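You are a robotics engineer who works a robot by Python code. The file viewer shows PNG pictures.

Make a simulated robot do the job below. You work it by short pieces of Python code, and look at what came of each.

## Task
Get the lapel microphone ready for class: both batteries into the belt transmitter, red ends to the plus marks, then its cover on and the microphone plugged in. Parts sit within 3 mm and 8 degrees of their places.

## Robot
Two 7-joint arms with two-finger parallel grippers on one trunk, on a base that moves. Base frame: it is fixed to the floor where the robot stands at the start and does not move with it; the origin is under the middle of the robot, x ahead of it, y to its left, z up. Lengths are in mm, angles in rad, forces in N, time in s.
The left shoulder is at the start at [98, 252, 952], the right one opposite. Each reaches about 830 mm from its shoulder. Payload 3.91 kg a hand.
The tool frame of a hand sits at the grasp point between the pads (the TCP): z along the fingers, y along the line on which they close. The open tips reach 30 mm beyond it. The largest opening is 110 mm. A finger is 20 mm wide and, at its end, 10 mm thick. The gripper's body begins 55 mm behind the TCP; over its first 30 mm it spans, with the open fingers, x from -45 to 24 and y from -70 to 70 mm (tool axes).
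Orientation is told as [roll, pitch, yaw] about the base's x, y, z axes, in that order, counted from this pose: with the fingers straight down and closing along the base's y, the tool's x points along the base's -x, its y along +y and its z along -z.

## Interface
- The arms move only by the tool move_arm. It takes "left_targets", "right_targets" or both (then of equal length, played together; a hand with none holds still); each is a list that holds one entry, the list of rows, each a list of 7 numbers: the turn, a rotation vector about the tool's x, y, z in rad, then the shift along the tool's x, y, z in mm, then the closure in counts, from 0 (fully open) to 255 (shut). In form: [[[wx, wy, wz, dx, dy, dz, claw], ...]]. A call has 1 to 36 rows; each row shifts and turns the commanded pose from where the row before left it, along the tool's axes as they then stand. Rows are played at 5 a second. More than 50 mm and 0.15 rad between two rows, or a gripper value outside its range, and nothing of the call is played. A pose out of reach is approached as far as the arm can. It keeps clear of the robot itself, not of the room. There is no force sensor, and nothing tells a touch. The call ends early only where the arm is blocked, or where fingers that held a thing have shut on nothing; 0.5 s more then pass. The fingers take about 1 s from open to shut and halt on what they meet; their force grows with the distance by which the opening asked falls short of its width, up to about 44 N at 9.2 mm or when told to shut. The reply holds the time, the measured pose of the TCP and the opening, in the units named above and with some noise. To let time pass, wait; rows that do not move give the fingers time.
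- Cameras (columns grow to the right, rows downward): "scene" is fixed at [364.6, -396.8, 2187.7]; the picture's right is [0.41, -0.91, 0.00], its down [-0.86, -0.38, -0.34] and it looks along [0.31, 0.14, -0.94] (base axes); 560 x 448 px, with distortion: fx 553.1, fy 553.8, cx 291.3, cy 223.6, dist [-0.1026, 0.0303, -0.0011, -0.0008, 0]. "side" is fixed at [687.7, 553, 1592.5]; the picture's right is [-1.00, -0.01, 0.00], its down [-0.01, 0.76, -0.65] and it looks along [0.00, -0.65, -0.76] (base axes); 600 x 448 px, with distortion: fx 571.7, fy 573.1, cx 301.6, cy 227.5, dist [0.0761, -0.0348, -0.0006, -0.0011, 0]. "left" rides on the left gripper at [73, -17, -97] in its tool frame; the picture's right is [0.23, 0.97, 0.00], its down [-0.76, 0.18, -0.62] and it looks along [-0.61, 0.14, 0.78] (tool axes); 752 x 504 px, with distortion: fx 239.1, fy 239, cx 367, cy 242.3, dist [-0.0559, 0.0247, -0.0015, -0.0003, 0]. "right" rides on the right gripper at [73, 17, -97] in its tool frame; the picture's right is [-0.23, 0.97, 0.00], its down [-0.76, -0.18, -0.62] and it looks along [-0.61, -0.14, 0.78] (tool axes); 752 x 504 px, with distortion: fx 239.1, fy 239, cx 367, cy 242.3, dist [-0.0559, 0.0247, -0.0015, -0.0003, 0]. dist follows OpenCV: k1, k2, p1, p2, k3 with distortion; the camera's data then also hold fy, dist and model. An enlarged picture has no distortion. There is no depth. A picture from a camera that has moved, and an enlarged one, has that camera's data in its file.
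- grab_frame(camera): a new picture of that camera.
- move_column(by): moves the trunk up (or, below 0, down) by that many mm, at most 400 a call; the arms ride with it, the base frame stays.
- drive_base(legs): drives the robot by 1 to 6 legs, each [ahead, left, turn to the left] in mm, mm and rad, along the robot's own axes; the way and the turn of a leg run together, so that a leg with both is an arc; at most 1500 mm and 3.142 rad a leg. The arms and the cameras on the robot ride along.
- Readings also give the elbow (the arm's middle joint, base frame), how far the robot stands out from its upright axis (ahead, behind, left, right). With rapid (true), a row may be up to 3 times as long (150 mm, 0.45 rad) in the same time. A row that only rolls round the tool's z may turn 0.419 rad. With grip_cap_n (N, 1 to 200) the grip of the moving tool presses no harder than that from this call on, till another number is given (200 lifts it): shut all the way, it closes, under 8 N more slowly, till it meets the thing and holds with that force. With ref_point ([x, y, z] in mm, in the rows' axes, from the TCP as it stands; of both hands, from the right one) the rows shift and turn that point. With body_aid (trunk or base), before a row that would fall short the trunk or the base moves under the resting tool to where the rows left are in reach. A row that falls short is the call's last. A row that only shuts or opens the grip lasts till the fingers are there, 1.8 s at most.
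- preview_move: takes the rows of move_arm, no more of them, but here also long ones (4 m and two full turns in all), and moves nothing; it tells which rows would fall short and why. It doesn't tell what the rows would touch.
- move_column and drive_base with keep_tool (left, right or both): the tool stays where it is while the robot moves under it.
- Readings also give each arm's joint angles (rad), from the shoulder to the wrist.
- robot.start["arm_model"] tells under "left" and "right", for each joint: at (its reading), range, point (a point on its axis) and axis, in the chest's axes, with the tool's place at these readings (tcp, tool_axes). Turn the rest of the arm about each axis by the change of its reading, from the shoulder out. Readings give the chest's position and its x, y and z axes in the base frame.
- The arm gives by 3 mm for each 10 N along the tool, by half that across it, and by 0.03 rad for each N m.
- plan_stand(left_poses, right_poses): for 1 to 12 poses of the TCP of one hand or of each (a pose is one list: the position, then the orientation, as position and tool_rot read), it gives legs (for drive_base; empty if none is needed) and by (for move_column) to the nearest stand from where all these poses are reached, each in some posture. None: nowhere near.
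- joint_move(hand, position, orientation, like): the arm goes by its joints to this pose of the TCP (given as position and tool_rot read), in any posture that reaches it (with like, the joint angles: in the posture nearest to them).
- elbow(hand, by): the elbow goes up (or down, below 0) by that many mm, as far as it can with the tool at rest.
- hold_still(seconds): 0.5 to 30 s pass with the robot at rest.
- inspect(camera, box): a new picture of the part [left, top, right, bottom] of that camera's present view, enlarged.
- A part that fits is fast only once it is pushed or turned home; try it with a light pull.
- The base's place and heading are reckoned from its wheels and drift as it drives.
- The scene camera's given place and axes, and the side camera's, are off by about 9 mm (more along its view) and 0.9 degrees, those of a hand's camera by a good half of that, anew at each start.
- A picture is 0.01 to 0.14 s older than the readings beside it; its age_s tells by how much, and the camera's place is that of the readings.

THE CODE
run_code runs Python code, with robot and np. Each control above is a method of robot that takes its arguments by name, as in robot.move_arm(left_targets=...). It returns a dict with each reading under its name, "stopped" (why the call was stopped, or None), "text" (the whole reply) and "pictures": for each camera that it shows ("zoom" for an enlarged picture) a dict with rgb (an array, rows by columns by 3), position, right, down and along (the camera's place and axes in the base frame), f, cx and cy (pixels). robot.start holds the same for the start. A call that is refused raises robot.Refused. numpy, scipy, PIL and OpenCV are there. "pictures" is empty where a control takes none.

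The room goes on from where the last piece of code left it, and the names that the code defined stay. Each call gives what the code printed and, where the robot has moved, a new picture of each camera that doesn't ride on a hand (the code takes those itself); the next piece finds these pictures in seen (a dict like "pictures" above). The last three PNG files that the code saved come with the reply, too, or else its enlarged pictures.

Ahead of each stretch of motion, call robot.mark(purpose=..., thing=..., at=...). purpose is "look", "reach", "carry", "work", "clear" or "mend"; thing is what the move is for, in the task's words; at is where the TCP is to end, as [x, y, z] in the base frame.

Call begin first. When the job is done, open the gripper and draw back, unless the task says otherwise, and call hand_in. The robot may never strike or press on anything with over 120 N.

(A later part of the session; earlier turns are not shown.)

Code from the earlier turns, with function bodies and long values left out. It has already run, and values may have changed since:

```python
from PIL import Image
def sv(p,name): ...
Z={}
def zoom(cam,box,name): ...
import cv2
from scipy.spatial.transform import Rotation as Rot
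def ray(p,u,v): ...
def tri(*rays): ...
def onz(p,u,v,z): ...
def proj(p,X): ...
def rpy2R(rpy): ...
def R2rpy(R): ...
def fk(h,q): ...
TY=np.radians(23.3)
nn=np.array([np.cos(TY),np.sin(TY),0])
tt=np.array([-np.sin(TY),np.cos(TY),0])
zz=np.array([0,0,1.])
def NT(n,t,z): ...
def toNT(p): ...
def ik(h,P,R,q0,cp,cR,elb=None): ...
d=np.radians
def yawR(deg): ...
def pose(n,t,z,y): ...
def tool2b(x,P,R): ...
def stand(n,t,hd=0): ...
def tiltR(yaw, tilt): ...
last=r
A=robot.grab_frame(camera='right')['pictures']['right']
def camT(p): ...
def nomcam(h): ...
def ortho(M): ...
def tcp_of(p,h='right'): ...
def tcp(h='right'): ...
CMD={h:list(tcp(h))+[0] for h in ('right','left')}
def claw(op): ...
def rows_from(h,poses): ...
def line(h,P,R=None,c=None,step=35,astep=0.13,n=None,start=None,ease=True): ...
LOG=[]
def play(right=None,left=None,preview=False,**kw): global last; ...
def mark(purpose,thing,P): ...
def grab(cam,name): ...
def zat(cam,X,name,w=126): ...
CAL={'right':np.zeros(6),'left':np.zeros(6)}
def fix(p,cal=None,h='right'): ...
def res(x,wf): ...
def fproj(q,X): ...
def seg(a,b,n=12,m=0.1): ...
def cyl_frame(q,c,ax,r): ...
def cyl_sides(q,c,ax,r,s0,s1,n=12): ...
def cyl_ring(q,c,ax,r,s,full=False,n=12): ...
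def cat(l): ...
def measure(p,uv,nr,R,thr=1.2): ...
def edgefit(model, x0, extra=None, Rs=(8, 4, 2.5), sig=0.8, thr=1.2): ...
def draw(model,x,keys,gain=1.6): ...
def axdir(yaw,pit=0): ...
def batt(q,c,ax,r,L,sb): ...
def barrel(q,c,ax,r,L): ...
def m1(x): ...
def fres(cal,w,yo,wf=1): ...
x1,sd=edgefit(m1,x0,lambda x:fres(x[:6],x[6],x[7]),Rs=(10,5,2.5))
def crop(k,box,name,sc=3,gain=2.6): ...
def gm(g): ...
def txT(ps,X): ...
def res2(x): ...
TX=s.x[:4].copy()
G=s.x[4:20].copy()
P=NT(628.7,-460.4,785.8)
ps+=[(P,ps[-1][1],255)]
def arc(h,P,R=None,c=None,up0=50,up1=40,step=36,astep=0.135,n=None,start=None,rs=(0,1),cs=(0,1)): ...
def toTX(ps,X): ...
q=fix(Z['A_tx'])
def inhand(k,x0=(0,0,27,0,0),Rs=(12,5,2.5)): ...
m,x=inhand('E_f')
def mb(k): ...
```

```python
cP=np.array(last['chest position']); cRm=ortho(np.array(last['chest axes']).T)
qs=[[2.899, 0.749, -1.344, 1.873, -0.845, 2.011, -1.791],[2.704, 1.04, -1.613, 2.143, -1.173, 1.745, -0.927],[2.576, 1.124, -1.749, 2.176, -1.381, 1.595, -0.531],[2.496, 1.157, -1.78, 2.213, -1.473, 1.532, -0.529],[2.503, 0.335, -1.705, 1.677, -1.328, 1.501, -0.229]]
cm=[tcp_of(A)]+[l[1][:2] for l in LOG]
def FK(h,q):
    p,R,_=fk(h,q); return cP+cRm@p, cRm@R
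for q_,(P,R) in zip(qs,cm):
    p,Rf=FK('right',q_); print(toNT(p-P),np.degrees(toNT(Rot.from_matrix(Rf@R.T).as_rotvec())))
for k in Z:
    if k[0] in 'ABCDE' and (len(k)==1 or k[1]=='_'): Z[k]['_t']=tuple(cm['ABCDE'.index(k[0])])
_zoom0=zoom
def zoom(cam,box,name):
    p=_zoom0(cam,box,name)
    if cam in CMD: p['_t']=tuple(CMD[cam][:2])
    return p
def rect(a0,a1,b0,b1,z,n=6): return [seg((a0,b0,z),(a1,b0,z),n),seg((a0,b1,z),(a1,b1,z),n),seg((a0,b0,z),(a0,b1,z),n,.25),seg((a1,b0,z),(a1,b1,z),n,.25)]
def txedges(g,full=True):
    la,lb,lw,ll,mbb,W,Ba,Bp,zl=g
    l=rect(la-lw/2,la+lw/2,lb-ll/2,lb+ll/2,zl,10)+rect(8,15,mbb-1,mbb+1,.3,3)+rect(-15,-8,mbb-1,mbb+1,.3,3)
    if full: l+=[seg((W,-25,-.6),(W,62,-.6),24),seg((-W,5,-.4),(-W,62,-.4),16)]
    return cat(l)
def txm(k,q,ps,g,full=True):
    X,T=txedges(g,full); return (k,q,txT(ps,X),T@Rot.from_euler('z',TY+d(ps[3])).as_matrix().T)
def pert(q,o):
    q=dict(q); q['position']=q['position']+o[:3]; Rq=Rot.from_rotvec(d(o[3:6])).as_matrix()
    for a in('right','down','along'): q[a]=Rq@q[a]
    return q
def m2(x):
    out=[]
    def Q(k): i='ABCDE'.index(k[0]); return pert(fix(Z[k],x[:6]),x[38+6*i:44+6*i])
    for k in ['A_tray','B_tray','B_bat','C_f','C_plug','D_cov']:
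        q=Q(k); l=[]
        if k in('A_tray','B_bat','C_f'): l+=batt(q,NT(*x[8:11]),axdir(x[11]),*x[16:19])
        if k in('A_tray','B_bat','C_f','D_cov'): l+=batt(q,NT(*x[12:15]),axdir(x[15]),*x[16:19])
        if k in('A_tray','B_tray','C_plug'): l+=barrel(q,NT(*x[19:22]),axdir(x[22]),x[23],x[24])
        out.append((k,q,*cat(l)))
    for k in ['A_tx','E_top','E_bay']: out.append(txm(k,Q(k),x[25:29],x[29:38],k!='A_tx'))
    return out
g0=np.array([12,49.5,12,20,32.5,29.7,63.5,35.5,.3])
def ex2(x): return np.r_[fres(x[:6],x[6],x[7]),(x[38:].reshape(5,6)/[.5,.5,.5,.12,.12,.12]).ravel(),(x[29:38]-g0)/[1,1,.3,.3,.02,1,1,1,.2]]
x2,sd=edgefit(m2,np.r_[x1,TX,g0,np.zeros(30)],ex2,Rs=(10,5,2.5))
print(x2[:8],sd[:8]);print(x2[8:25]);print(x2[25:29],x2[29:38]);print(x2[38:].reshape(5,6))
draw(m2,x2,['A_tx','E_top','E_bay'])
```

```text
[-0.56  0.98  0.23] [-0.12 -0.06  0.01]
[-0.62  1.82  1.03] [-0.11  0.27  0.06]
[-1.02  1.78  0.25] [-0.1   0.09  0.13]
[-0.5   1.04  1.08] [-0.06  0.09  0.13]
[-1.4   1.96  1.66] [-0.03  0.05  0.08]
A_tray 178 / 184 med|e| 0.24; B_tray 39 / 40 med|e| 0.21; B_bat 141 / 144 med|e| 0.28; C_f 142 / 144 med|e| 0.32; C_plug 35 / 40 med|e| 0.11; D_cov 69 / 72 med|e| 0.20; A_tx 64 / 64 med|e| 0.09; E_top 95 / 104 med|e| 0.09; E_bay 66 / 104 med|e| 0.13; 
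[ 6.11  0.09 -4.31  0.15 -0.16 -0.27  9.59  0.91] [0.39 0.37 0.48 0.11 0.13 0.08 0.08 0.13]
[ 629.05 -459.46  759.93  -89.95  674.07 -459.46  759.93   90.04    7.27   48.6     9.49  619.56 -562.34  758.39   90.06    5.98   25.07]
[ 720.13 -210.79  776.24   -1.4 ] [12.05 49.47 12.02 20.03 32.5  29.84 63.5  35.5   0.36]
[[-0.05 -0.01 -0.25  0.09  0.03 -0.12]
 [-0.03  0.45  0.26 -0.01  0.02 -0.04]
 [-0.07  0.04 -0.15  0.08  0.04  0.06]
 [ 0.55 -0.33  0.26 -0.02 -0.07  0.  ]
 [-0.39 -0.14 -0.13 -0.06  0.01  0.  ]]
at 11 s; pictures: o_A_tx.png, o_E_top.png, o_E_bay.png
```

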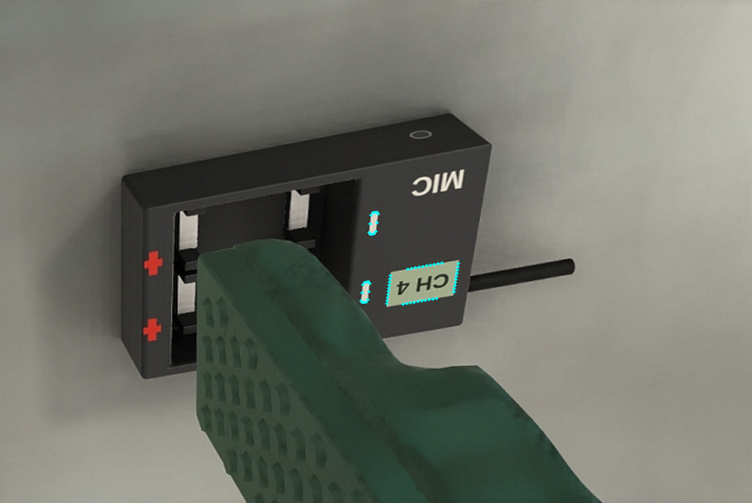

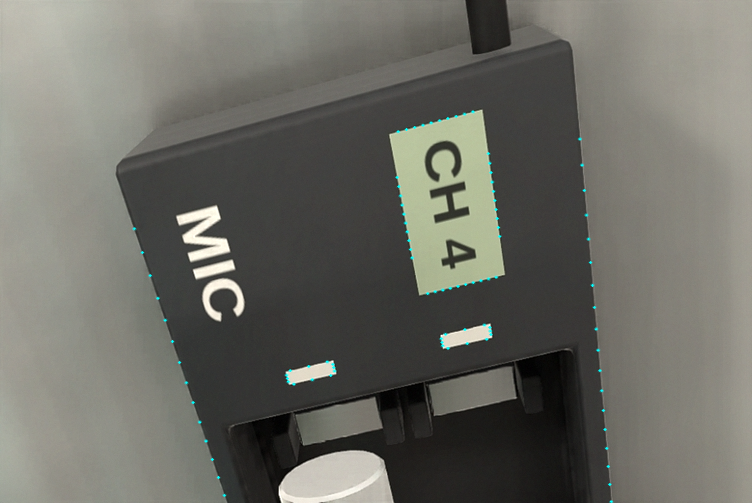

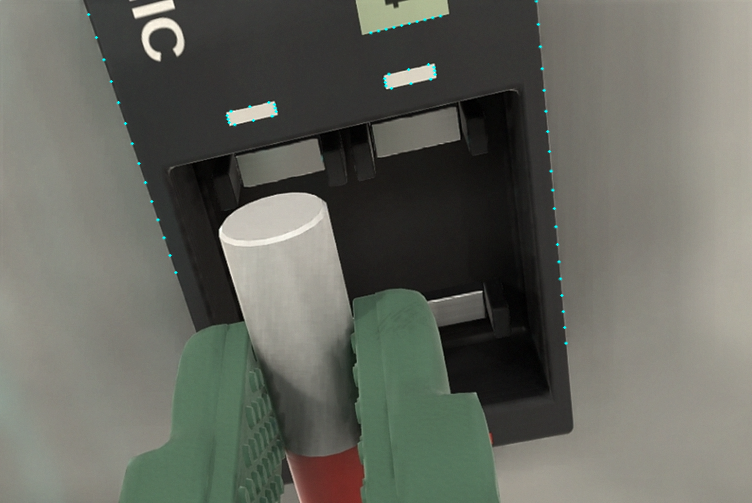

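```python
CAL['right']=x2[:6].copy(); TX=x2[25:29].copy(); TG=x2[29:38].copy()
def txfit(keys,x0=None,Rs=(10,5,2.5),h='right',full=True):
    m=lambda x:[txm(k,fix(Z[k],h=h),x,TG,full) for k in keys]
    x,sd=edgefit(m,TX if x0 is None else x0,Rs=Rs); print('tx',x,sd); return x
TXe=txfit(['E_top','E_bay'])
m,xb=inhand('E_f')
q=fix(Z['E_bay'])
for uv in [(169,169),(517,91),(345,129),(549,391),(573,432)]: print(uv,toTX(TXe,onz(q,*uv,TXe[2]-.3))[0])
print('batt',toTX(TXe,tool2b(xb[:3],*CMD['right'][:2])),'tcp',toTX(TXe,CMD['right'][0]))
crop('E_bay',[140,70,600,450],'eb2',2,3.5)
im=Z['eb2']['rgb'].copy(); q=fix(Z['eb2'])
for n,X in gm(G).items():
    u,v=fproj(q,txT(TXe,X))[0]; cv2.circle(im,(int(u),int(v)),2,(255,0,0),-1)
Image.fromarray(im).save('eb2.png')
```

```text
E_top 95 / 104 med|e| 0.11; E_bay 66 / 104 med|e| 0.15; 
tx [ 720.62 -210.68  776.31   -1.41] [0.02 0.02 0.07 0.04]
E_f 61 / 68 med|e| 0.20; 
in hand [ 1.65 -0.18 25.9  -0.09  0.99] [0.08 0.05 0.14 0.13 0.13]
(169, 169) [-25.66  27.07  -0.3 ]
(517, 91) [26.09 26.85 -0.3 ]
(345, 129) [ 1.16 27.04 -0.3 ]
(549, 391) [ 26.31 -25.1   -0.3 ]
(573, 432) [ 29.74 -34.74  -0.3 ]
batt [[-9.3   2.   23.76]] tcp [[-9.13  0.35 49.65]]
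at 11 s; pictures: eb2.png
```

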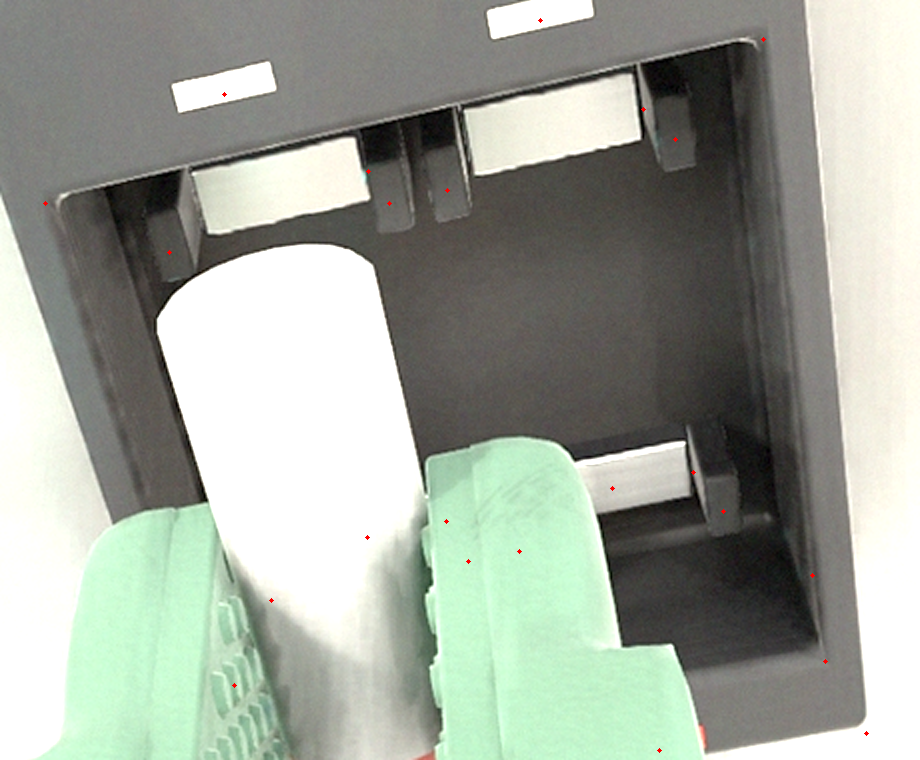

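```python
TX=TXe.copy()
play(line('right',txT(TX,[-8.2,-0.25,35])[0],n=2))
def look(tag):
    zat('right',txT(TX,[0,40,0])[0],tag+'_top',190); zat('right',txT(TX,[0,3,-3])[0],tag+'_bay',190)
    return txfit([tag+'_top',tag+'_bay'])
TXe=look('F')
print('batt',toTX(TXe,tool2b(xb[:3],*CMD['right'][:2])),'tcp',toTX(TXe,CMD['right'][0]))
```

```text
right cmd [ 712.42 -210.73  811.31] is [ 713.52 -210.65  813.22] rot err deg [-0.16  0.03  0.09] open 13.3 q [2.487, 0.333, -1.733, 1.679, -1.346, 1.47, -0.23]
t 11.6 stopped None
F_top 96 / 104 med|e| 0.09; F_bay 74 / 104 med|e| 0.09; 
tx [ 719.8  -211.1   776.48   -1.42] [0.03 0.02 0.07 0.04]
batt [[-7.57  1.84  8.93]] tcp [[-7.39  0.19 34.83]]
at 12 s; pictures: scene, side, F_top.png, F_bay.png
```

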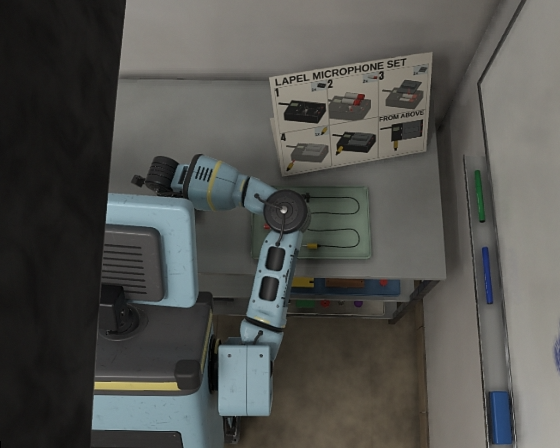

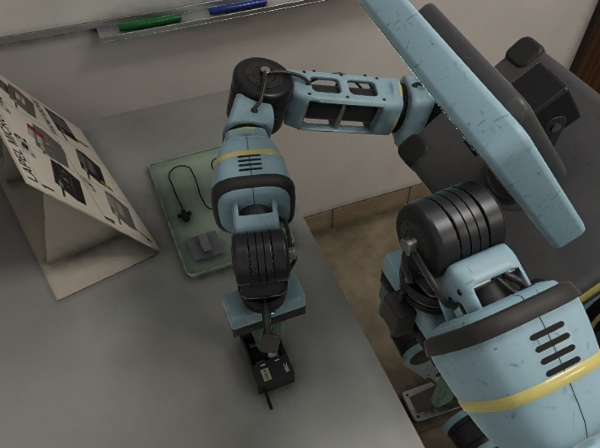

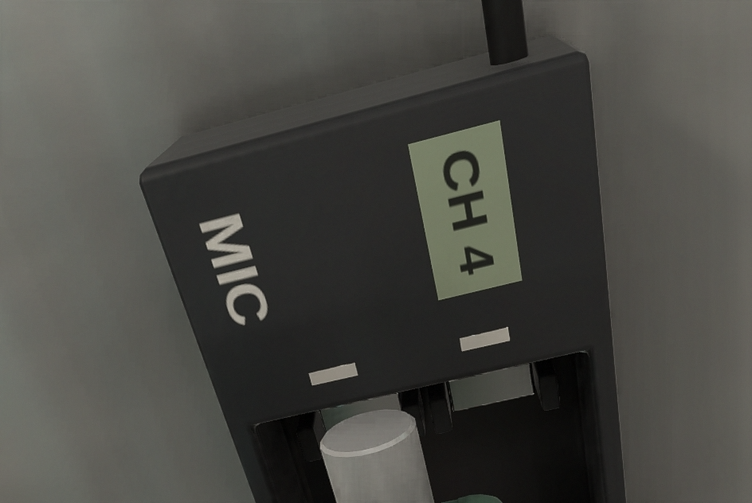

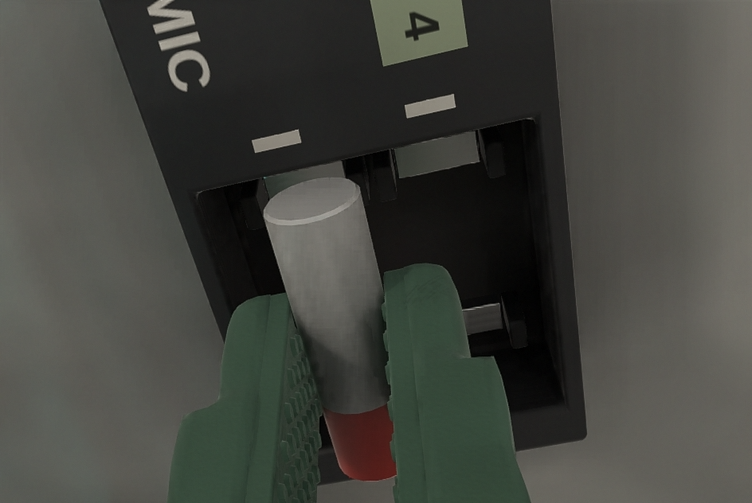

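```python
TX=TXe.copy()
ps=line('right',txT(TX,[-8.4,-0.25,33.5])[0],n=1); ps+=line('right',txT(TX,[-8.4,-0.25,20.9])[0],n=3,start=ps[-1])
play(ps)
TXe=look('G'); zat('right',CMD['right'][0]-24*zz,'G_f',126); m,xb=inhand('G_f',xb)
print('batt',toTX(TXe,tool2b(xb[:3],*CMD['right'][:2])),'tcp',toTX(TXe,CMD['right'][0]))
```

```text
right cmd [ 711.4  -211.15  797.38] is [ 711.04 -210.43  798.54] rot err deg [-0.07  0.15 -0.07] open 13.3 q [2.466, 0.335, -1.745, 1.689, -1.368, 1.45, -0.222]
t 12.8 stopped None
G_top 96 / 104 med|e| 0.11; G_bay 66 / 104 med|e| 0.11; 
tx [ 720.66 -210.2   776.28   -1.4 ] [0.02 0.02 0.06 0.04]
G_f 53 / 68 med|e| 0.24; 
in hand [ 2.02 -0.13 25.73  0.25 -0.6 ] [0.14 0.05 0.2  0.15 0.19]
batt [[-9.36  0.85 -4.63]] tcp [[-9.24 -1.17 21.1 ]]
at 13 s; pictures: scene, side, G_top.png, G_bay.png, G_f.png
```

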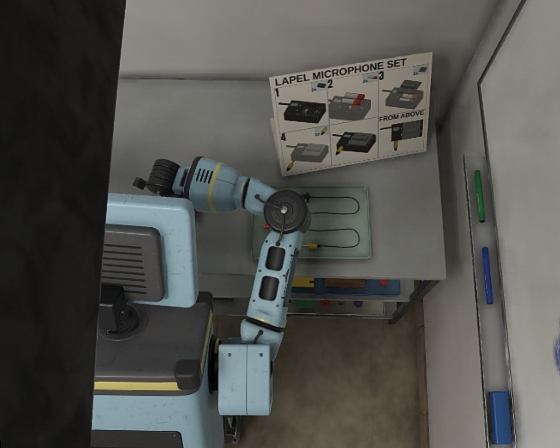

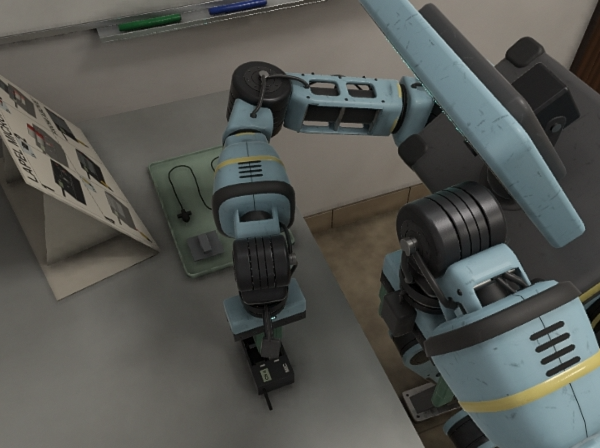

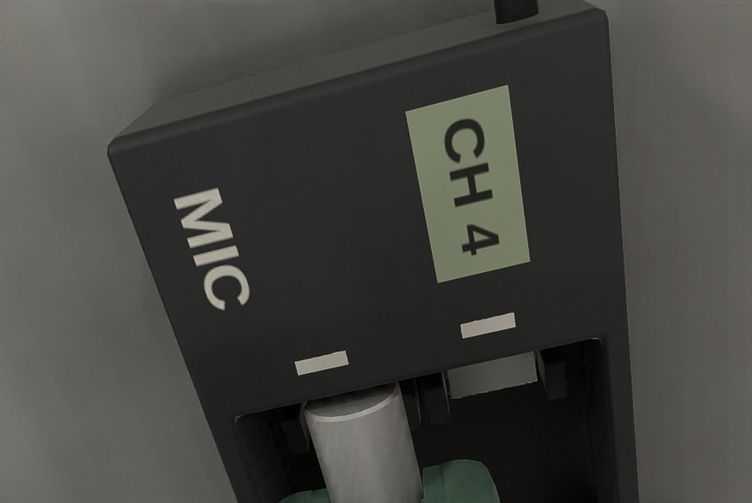

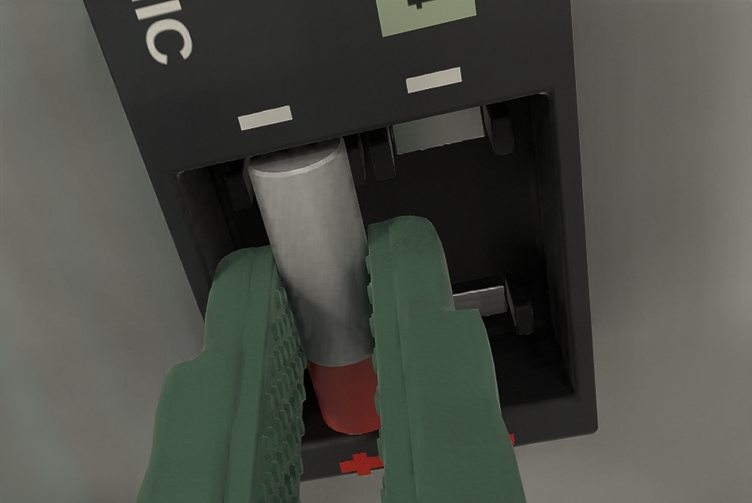

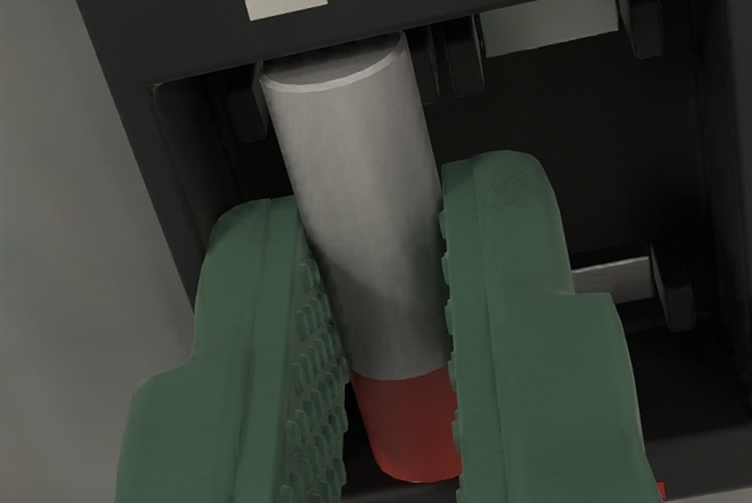

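```python
TX=(TX+TXe)/2
Rv=CMD['right'][1]
mark('clear','first battery',txT(TX,[-8,0,35])[0])
P0=CMD['right'][0]
ps=[(P0+0.4*nn-0.7*zz+0.4*tt,Rv,255),(P0+0.4*nn-0.7*zz+0.4*tt,Rv,claw(16.6))]
ps+=line('right',txT(TX,[-8,0,35])[0],n=3,start=ps[-1])
play(ps)
TXe=look('H')
```

```text
right cmd [ 712.23 -210.46  811.38] is [ 713.03 -210.3   813.02] rot err deg [-0.02  0.   -0.01] open 15.4 q [2.484, 0.335, -1.728, 1.681, -1.349, 1.475, -0.229]
t 14.5 stopped None
H_top 30 / 104 med|e| 0.47; H_bay 30 / 104 med|e| 0.49; 
tx [ 719.96 -208.88  778.6    -2.38] [0.06 0.06 0.18 0.09]
at 15 s; pictures: scene, side, H_top.png, H_bay.png
```

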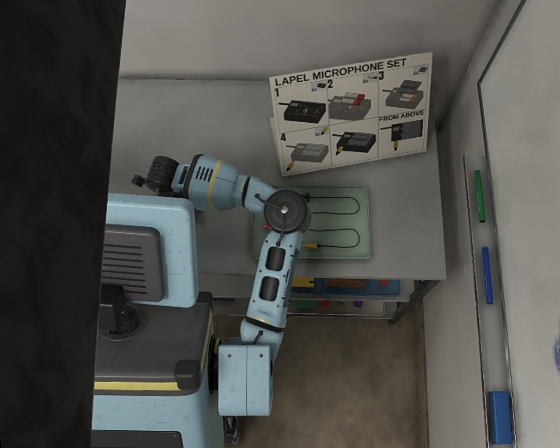

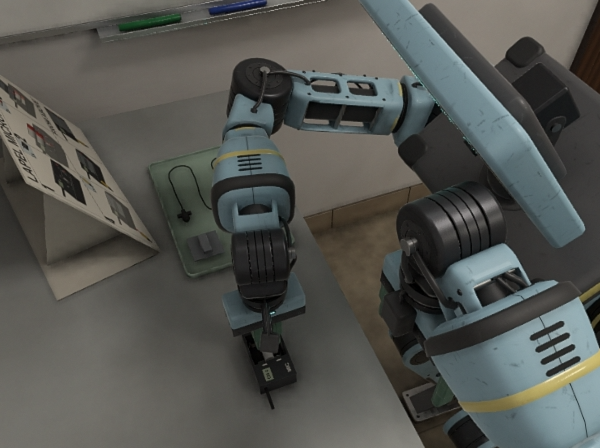

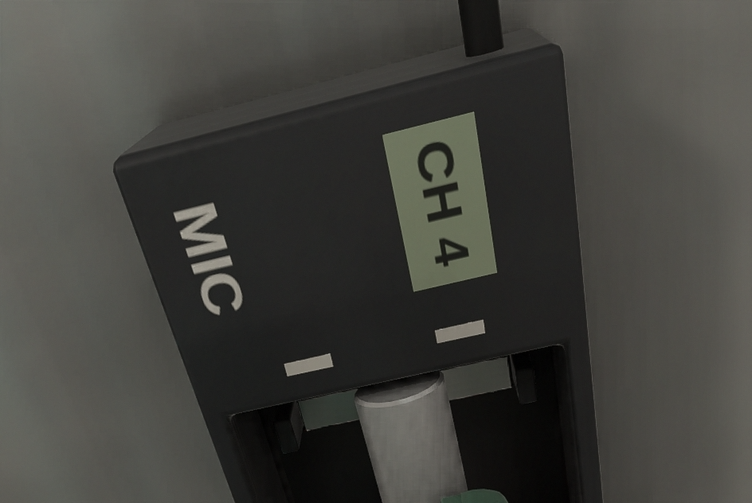

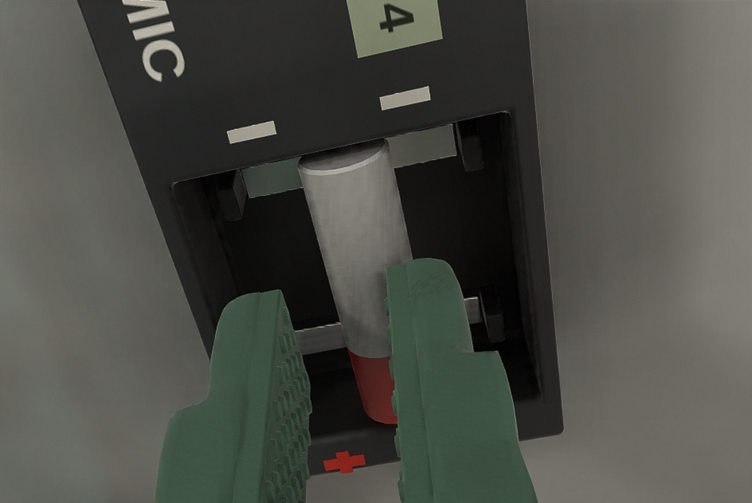

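```python
def txauto(k,h='right'):
    im=Z[k]['rgb'].astype(int); mk=((im[...,1]-im[...,2]>18)&(im[...,0]-im[...,2]>8)&(im[...,1]>im[...,0])&(im[...,1]>80)).astype(np.uint8)
    mk=cv2.morphologyEx(mk,cv2.MORPH_OPEN,np.ones((3,3),np.uint8))
    c=max(cv2.findContours(mk,cv2.RETR_EXTERNAL,cv2.CHAIN_APPROX_NONE)[0],key=cv2.contourArea)[:,0]
    q=fix(Z[k],h=h); X=np.array([toNT(onz(q,u,v,776.7))[:2] for u,v in c],np.float32)
    (cx,cy),wh,an=cv2.minAreaRect(X); an=(an+45)%90-45
    o=np.array([cx,cy])-Rot.from_euler('z',d(an)).as_matrix()[:2,:2]@TG[:2]
    print('auto',o,an,wh); return np.r_[o,776.35,an]
def look(tag):
    zat('right',txT(TX,[0,40,0])[0],tag+'_top',190); zat('right',txT(TX,[0,3,-3])[0],tag+'_bay',190)
    return txfit([tag+'_top',tag+'_bay'],txauto(tag+'_top'))
TX=txfit(['H_top','H_bay'],txauto('H_top'))
def bayb(k,x0,Rs=(12,5,2.5),s1=-3,ps=None,h='right'):
    q=fix(Z[k],h=h); ps=TX if ps is None else ps
    def m(x):
        ax=axdir(-90+ps[3]+x[3],x[4]); c=txT(ps,x[:3])[0]
        l=cyl_sides(q,c,ax,7.25,-18,s1)
        for s_,r_ in((9.5,7.25),(24.3,7.2)):
            X,T=cyl_ring(q,c,ax,r_,s_); l.append((X[1:-1],T[1:-1]))
        return [(k,q,*cat(l))]
    x,sd=edgefit(m,x0,lambda x:[x[4]/.3],Rs=Rs); print('in bay',x,sd); return m,x
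m,x=bayb('H_bay',[0,1,-4,0,0]); draw(m,x,['H_bay'])
zat('left',txT(TX,[0,10,-10])[0],'H_left',126)
```

```text
auto [ 716.56 -209.47] -1.8841400146484375 (19.755300521850586, 11.798954963684082)
H_top 97 / 104 med|e| 0.09; H_bay 72 / 104 med|e| 0.09; 
tx [ 716.53 -209.49  776.31   -1.92] [0.02 0.02 0.06 0.04]
H_bay 36 / 44 med|e| 0.16; 
in bay [ 1.14  1.   -3.76  1.28 -0.1 ] [0.07 0.34 0.49 0.28 0.27]
at 15 s; pictures: o_H_bay.png, H_left.png
```

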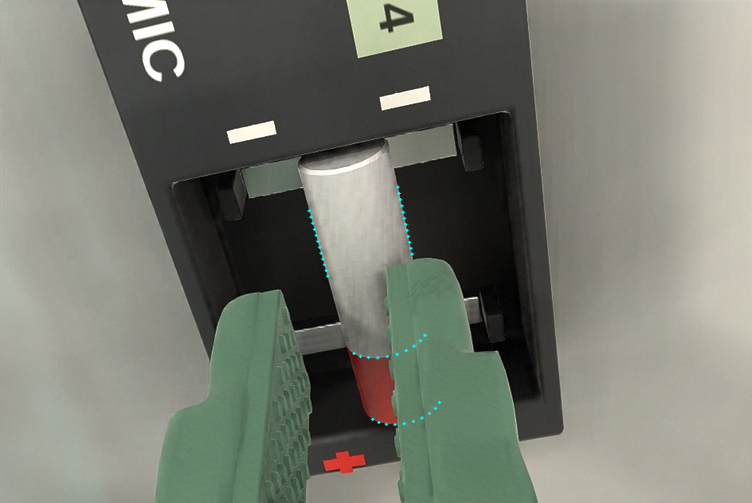

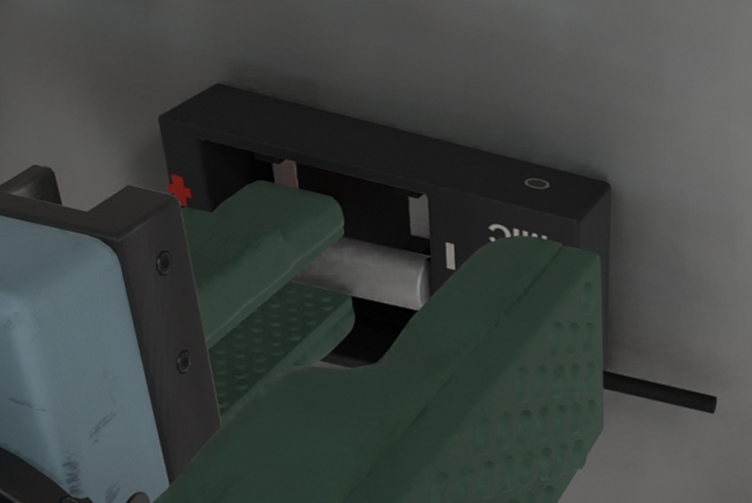

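```python
Rv=yawR(-90+TX[3])
def T(a,b,z): return txT(TX,[a,b,z])[0]
mark('mend','first battery',T(23,0.7,30))
op=46; c=claw(op)
ps=line('right',T(-10+op/2,0.7,36),Rv,c,n=3)
ps+=[ps[-1]]
ps+=line('right',T(-9+op/2,0.7,23.5),n=2,start=ps[-1])
ps+=line('right',T(-6.3+op/2,0.7,23.5),n=1,start=ps[-1])
ps+=line('right',T(0+op/2,0.7,29.5),n=4,start=ps[-1])
play(ps)
TX=look('I')
```

```text
right cmd [ 739.54 -209.57  805.81] is [ 740.14 -209.79  806.93] rot err deg [-0.    0.07 -0.01] open 45.6 q [2.457, 0.304, -1.73, 1.566, -1.36, 1.484, -0.3]
t 17.2 stopped None
auto [ 717.1  -209.47] -1.73046875 (19.77665138244629, 11.8194580078125)
I_top 98 / 104 med|e| 0.30; I_bay 75 / 104 med|e| 0.17; 
tx [ 717.34 -209.5   776.48   -1.56] [0.03 0.03 0.07 0.04]
at 17 s; pictures: scene, side, I_top.png, I_bay.png
```

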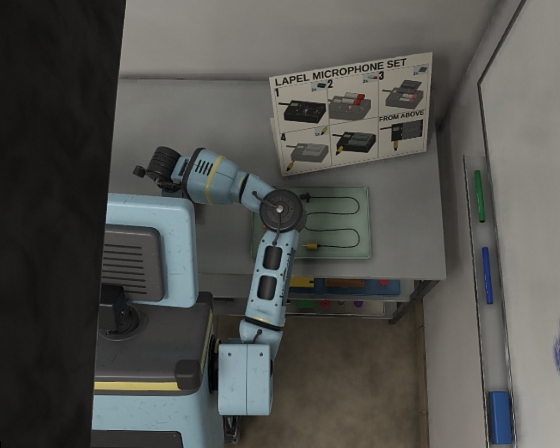

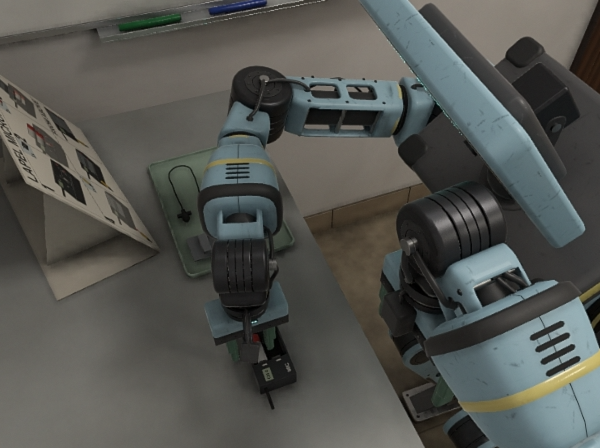

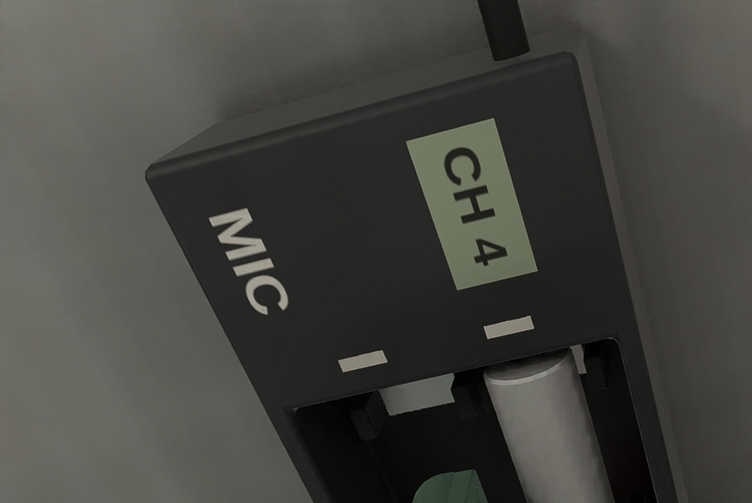

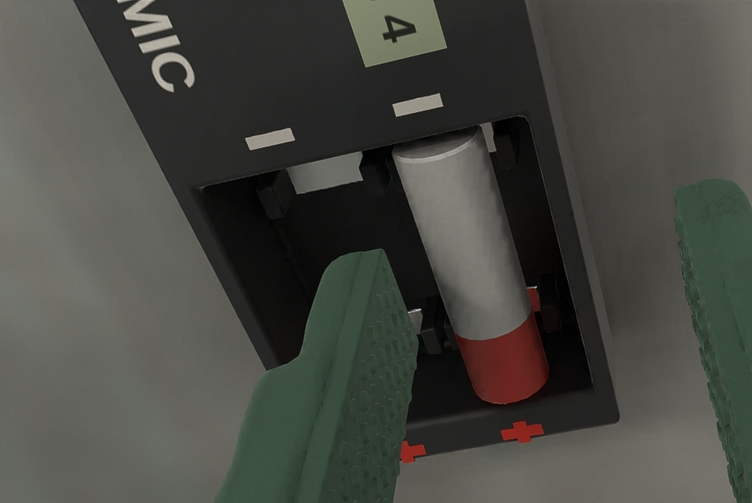

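```python
def bayb(k,x0,Rs=(14,6,2.5),s1=22,ps=None,h='right'):
    q=fix(Z[k],h=h); ps=TX if ps is None else ps
    def m(x):
        ax=axdir(-90+ps[3]+x[3],x[4]); c=txT(ps,x[:3])[0]
        l=cyl_sides(q,c,ax,7.25,-20,s1,20)
        for s_,r_ in((9.5,7.25),(24.3,7.2),(-24.5,6.6)):
            X,T_=cyl_ring(q,c,ax,r_,s_); l.append((X[1:-1],T_[1:-1]))
        return [(k,q,*cat(l))]
    x,sd=edgefit(m,x0,lambda x:[x[4]/2],Rs=Rs); print('in bay',x,sd); return m,x
for z0 in (-11,-8,-5):
    m,x=bayb('I_bay',[11,1,z0,0,0],Rs=(25,14,6,2.5))
draw(m,x,['I_bay'],2.5)
zat('left',txT(TX,[0,10,-10])[0],'I_left',126)
```

```text
I_bay 70 / 70 med|e| 0.11; 
in bay [11.52  0.93 -4.61 -0.32 -1.07] [0.08 0.25 0.39 0.12 0.32]
I_bay 70 / 70 med|e| 0.11; 
in bay [11.52  0.93 -4.61 -0.32 -1.07] [0.08 0.25 0.39 0.12 0.32]
I_bay 70 / 70 med|e| 0.11; 
in bay [11.52  0.93 -4.61 -0.32 -1.07] [0.08 0.25 0.39 0.12 0.32]
at 17 s; pictures: o_I_bay.png, I_left.png
```

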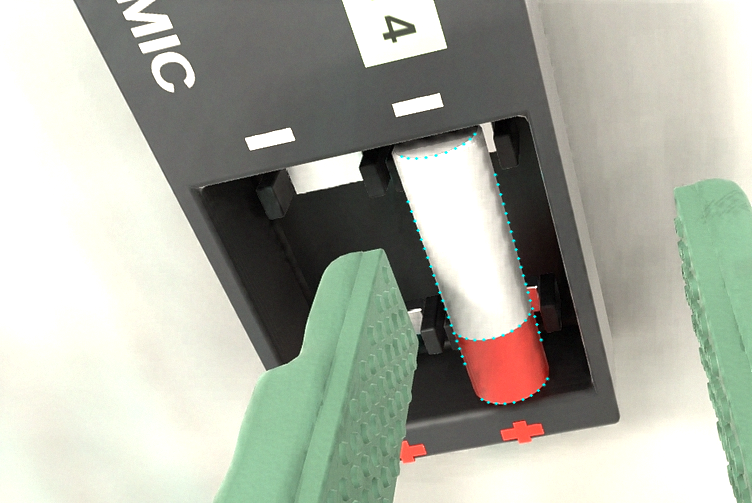

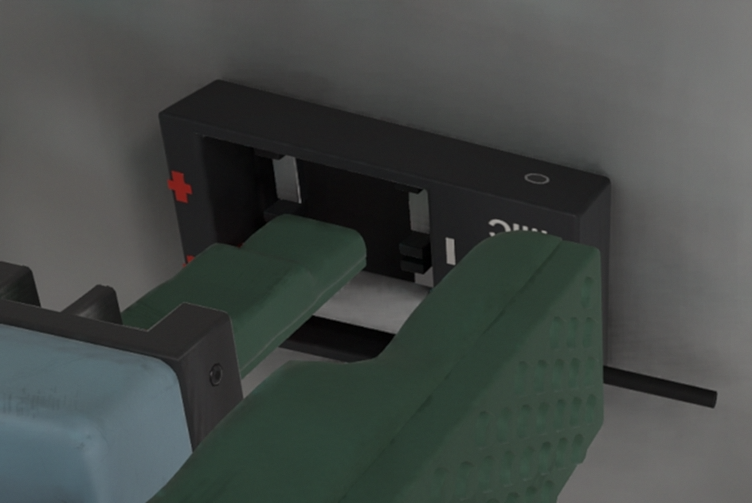

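```python
a0=16.0+45.6/2
mark('work','first battery',T(a0,1,20))
ps=line('right',T(25,1,36.5),n=1)
ps+=line('right',T(a0,1,36.5),n=2,start=ps[-1])
ps+=line('right',T(a0,1,20),n=5,start=ps[-1])
play(ps)
TXp=look('J'); print('tcp',toTX(TXp,CMD['right'][0]))
```

```text
right cmd [ 756.15 -209.55  796.48] is [ 756.5  -209.18  802.41] rot err deg [ 0.06  0.25 -0.24] open 45.6 q [2.452, 0.278, -1.749, 1.482, -1.351, 1.473, -0.36]
t 19.0 stopped None
auto [ 718.67 -209.05] -1.7795333862304688 (18.86457633972168, 11.279752731323242)
J_top 100 / 104 med|e| 0.39; J_bay 78 / 104 med|e| 0.26; 
tx [ 717.   -210.44  770.85   -1.51] [0.04 0.03 0.07 0.04]
tcp [[39.12  1.91 25.63]]
at 19 s; pictures: scene, side, J_top.png, J_bay.png
```

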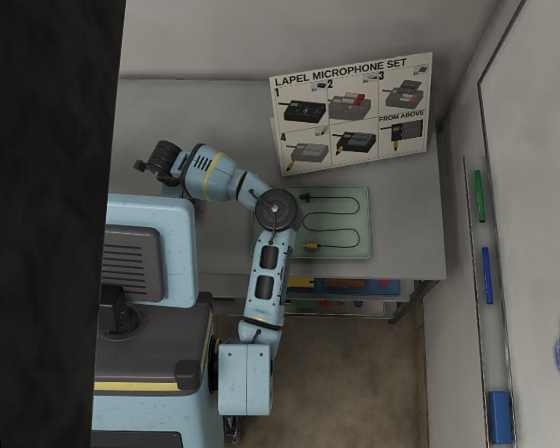

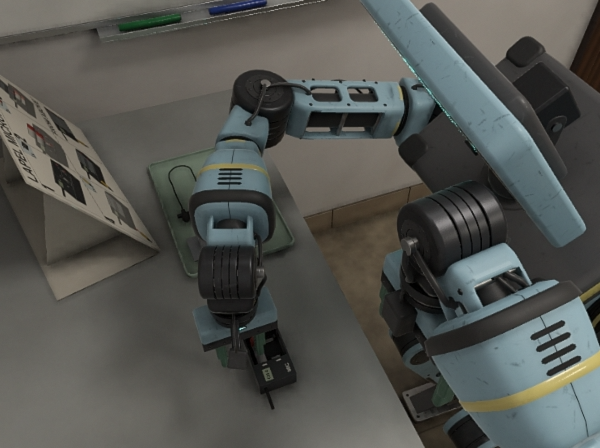

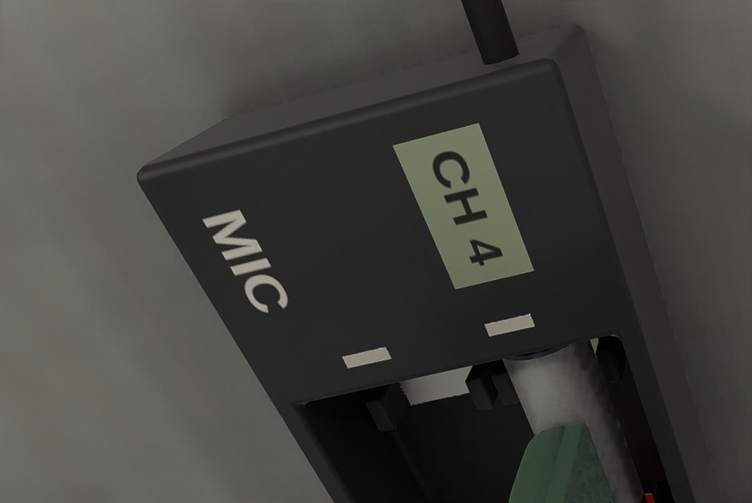

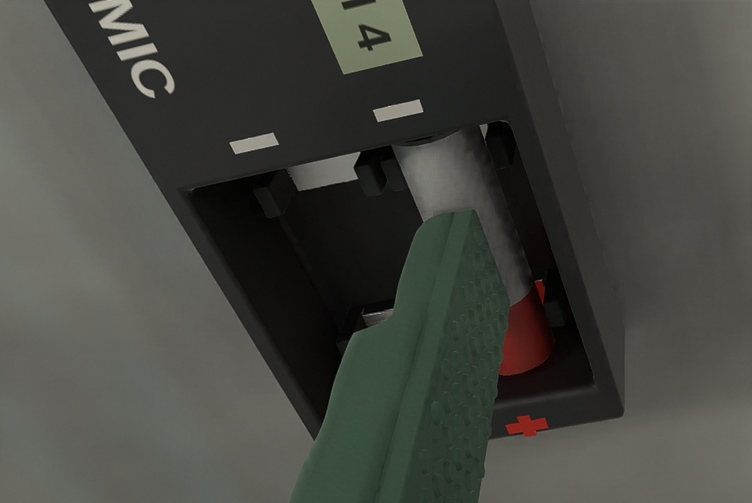

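```python
def rayTX(k,uv,ps):
    o,dd=ray(fix(Z[k]),*uv); return toTX(ps,o)[0], dd@Rot.from_euler('z',TY+d(ps[3])).as_matrix()
PS={'E':[720.62,-210.68,776.31,-1.41],'H':[716.53,-209.49,776.31,-1.92],'I':TX,'J':TXp}
print(tri(*[rayTX(k,uv,PS[k[0]]) for k,uv in (('J_bay',(299,190)),('I_bay',(297,194)),('H_bay',(249,197)),('E_bay',(243,187)))]))
def bayb(k,x0,Rs=(14,6,2.5),sides=((-18,22),(-18,22)),rings=(9.5,24.3),rsel=slice(1,-1),ps=None,h='right',fixb=None):
    q=fix(Z[k],h=h); ps=TX if ps is None else ps
    def m(x):
        ax=axdir(-90+ps[3]+x[3],x[4]); c=txT(ps,x[:3])[0]
        l=[cyl_sides(q,c,ax,7.25,*sides[i],20)[i] for i in (0,1)]
        for s_ in rings:
            X,T_=cyl_ring(q,c,ax,7.25 if s_>-20 else 6.6,s_); l.append((X[rsel],T_[rsel]))
        return [(k,q,*cat(l))]
    x,sd=edgefit(m,x0,lambda x:[x[4]/1],Rs=Rs); print('in bay',x,sd); return m,x
m,x=bayb('J_bay',[11.5,1,-11.8,0,0],sides=((-20,-8),(-20,-8)),rings=(9.5,24.3,-24.5),ps=TXp); draw(m,x,['J_bay'],3)
```

```text
(array([-18.51,  14.73, -19.34]), [0.08981610049315482, 0.09046208050012143, 0.12155499612778832, 0.09403518104828348])
J_bay 67 / 70 med|e| 0.17; 
in bay [ 11.33   0.29 -11.89  -0.95  -1.88] [0.13 0.24 0.36 0.19 0.28]
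at 19 s; pictures: o_J_bay.png
```

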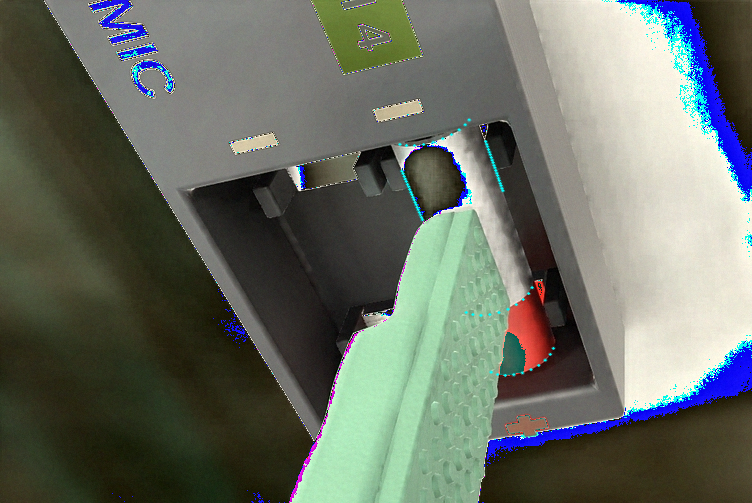

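```python
play(line('right',T(a0,1,17.5),n=1))
print('tcp',toTX(look('J2'),CMD['right'][0]))
mark('reach','second battery',NT(674.1,-459.5,787.6))
ps=line('right',T(a0,1,34),n=1)
ps+=arc('right',NT(674.1,-459.5,815),yawR(-270),claw(32),up0=55,up1=50,astep=0.146,start=ps[-1])
print(len(ps))
r=play(ps,preview=True)
if 'every row' in r['text']:
    play(ps)
    zat('right',NT(674,-459.5,765),'K_f',150)
    zoom('side',[215,310,325,420],'K_side')
    zat('left',txT(TX,[0,10,-10])[0],'K_left',126)
```

```text
right cmd [ 756.15 -209.55  793.98] is [ 756.88 -209.88  803.95] rot err deg [ 0.21  0.31 -0.14] open 45.6 q [2.45, 0.279, -1.749, 1.482, -1.349, 1.473, -0.361]
t 19.3 stopped None
auto [ 719.66 -208.46] -1.7350006103515625 (18.480764389038086, 11.008527755737305)
J2_top 98 / 104 med|e| 0.40; J2_bay 81 / 104 med|e| 0.31; 
tx [ 716.99 -210.46  768.21   -1.52] [0.04 0.03 0.08 0.05]
tcp [[39.13  1.95 25.77]]
23
every row is in reach
right cmd [ 674.1 -459.5  815. ] is [ 673.91 -458.59  816.26] rot err deg [ 0.14  0.07 -0.16] open 33.5 q [2.588, 1.054, -1.824, 2.03, -1.393, 1.541, 2.525]
t 24.3 stopped None
at 24 s; pictures: scene, side, K_f.png, K_side.png, K_left.png
```

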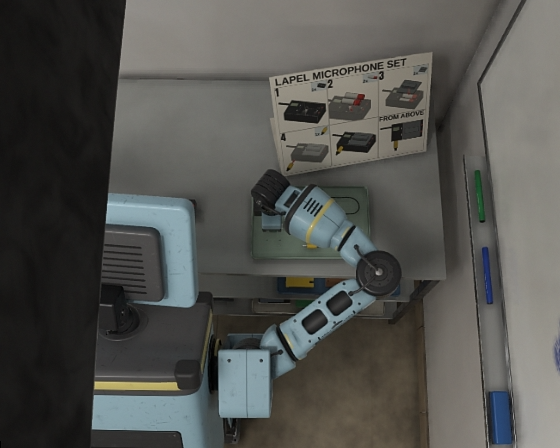

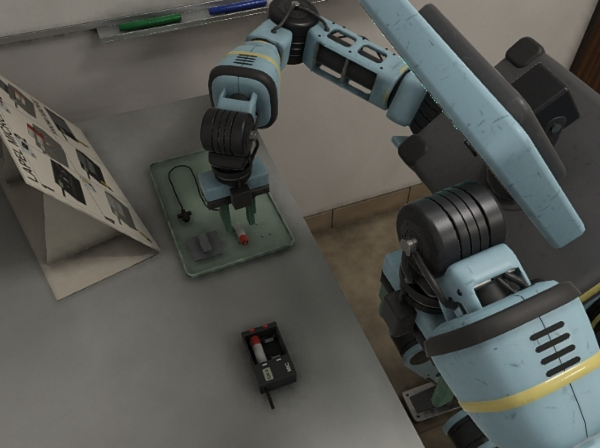

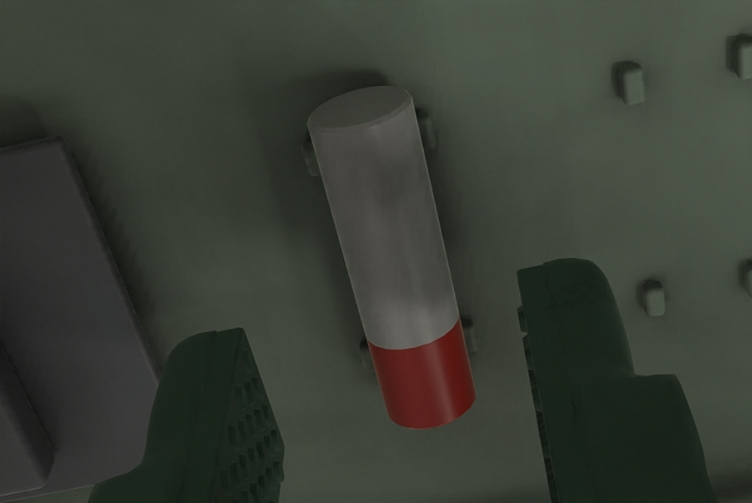

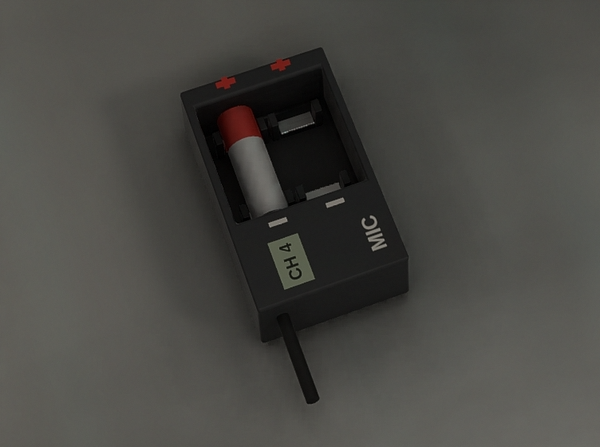

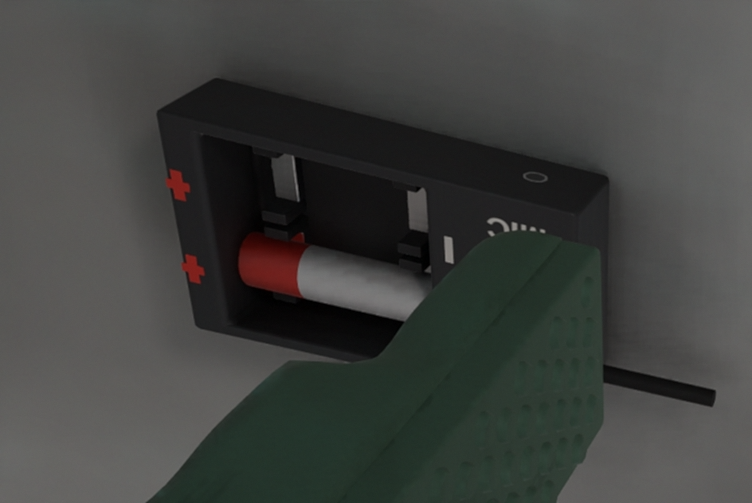

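```python
xk,sd=edgefit(mb('K_f'),x2[12:16],Rs=(14,6,2.5)); print(xk,sd)
grab('right','K')
zat('right',NT(742,-459,757),'K_cov',160)
zat('right',NT(620,-565,758),'K_plug',160)
```

```text
K_f 69 / 72 med|e| 0.72; 
[ 673.48 -459.72  758.31   90.12] [0.04 0.1  0.2  0.11]
at 24 s; pictures: K.png, K_cov.png, K_plug.png
```

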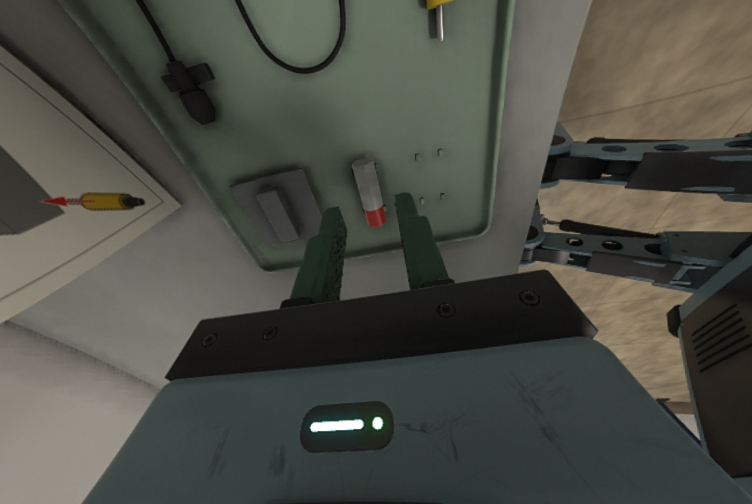

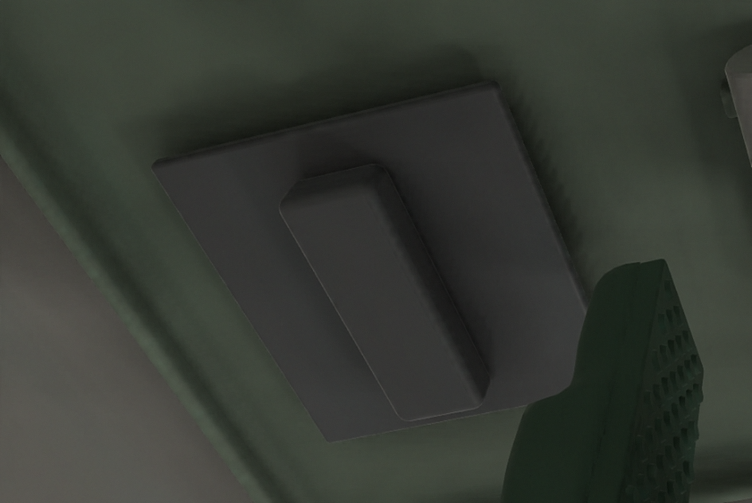

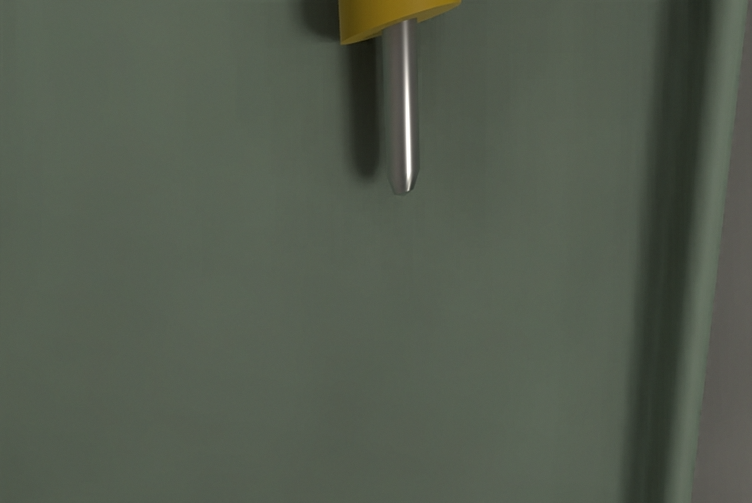

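```python
def batt2(q,c,ax,r=7.25,sides=(-24,24)):
    X,T_=cyl_ring(q,c,ax,6.7,-24.5,True,14); e1=cyl_frame(q,c,ax,r)[0]; sel=((X-c)@e1)<-5
    return cyl_sides(q,c,ax,r,*sides,20)+[cyl_ring(q,c,ax,r,9.5),cyl_ring(q,c,ax,r,24.0),(X[sel],T_[sel])]
def mb2(k):
    q=fix(Z[k]); return lambda x:[(k,q,*cat(batt2(q,NT(*x[:3]),axdir(x[3]))))]
for k in ('C_f','D_cov','K_f'): print(edgefit(mb2(k),x2[12:16],Rs=(14,6,2.5)))
```

```text
C_f 54 / 71 med|e| 0.08; 
(array([ 673.9 , -459.35,  761.38,   89.9 ]), array([0.07, 0.23, 0.48, 0.1 ]))
D_cov 59 / 71 med|e| 0.08; 
(array([ 673.42, -458.48,  760.3 ,   90.03]), array([0.08, 0.18, 0.34, 0.1 ]))
K_f 71 / 71 med|e| 0.36; 
(array([ 673.38, -460.16,  759.24,   90.23]), array([0.03, 0.09, 0.17, 0.1 ]))
at 24 s; pictures: none, as the robot has not moved
```

```python
P=NT(673.7,-459.7,787.1)
mark('reach','second battery',P)
ps=line('right',P+6*zz,n=1); ps+=line('right',P,n=1,start=ps[-1]); ps+=[(P,ps[-1][1],255)]
play(ps,grip_cap_n=20)
zat('right',CMD['right'][0]-24*zz,'L_f',126); m,xb=inhand('L_f'); draw(m,xb,['L_f'])
```

```text
right cmd [ 673.7 -459.7  787.1] is [ 675.29 -459.1   790.02] rot err deg [ 0.04  0.14 -0.01] open 13.4 q [2.532, 1.059, -1.841, 2.04, -1.449, 1.494, 2.527]
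t 26.5 stopped None
L_f 51 / 68 med|e| 0.63; 
in hand [-0.6  -0.07 27.88  0.29 -1.45] [0.11 0.07 0.18 0.21 0.19]
at 27 s; pictures: scene, side, L_f.png, o_L_f.png
```

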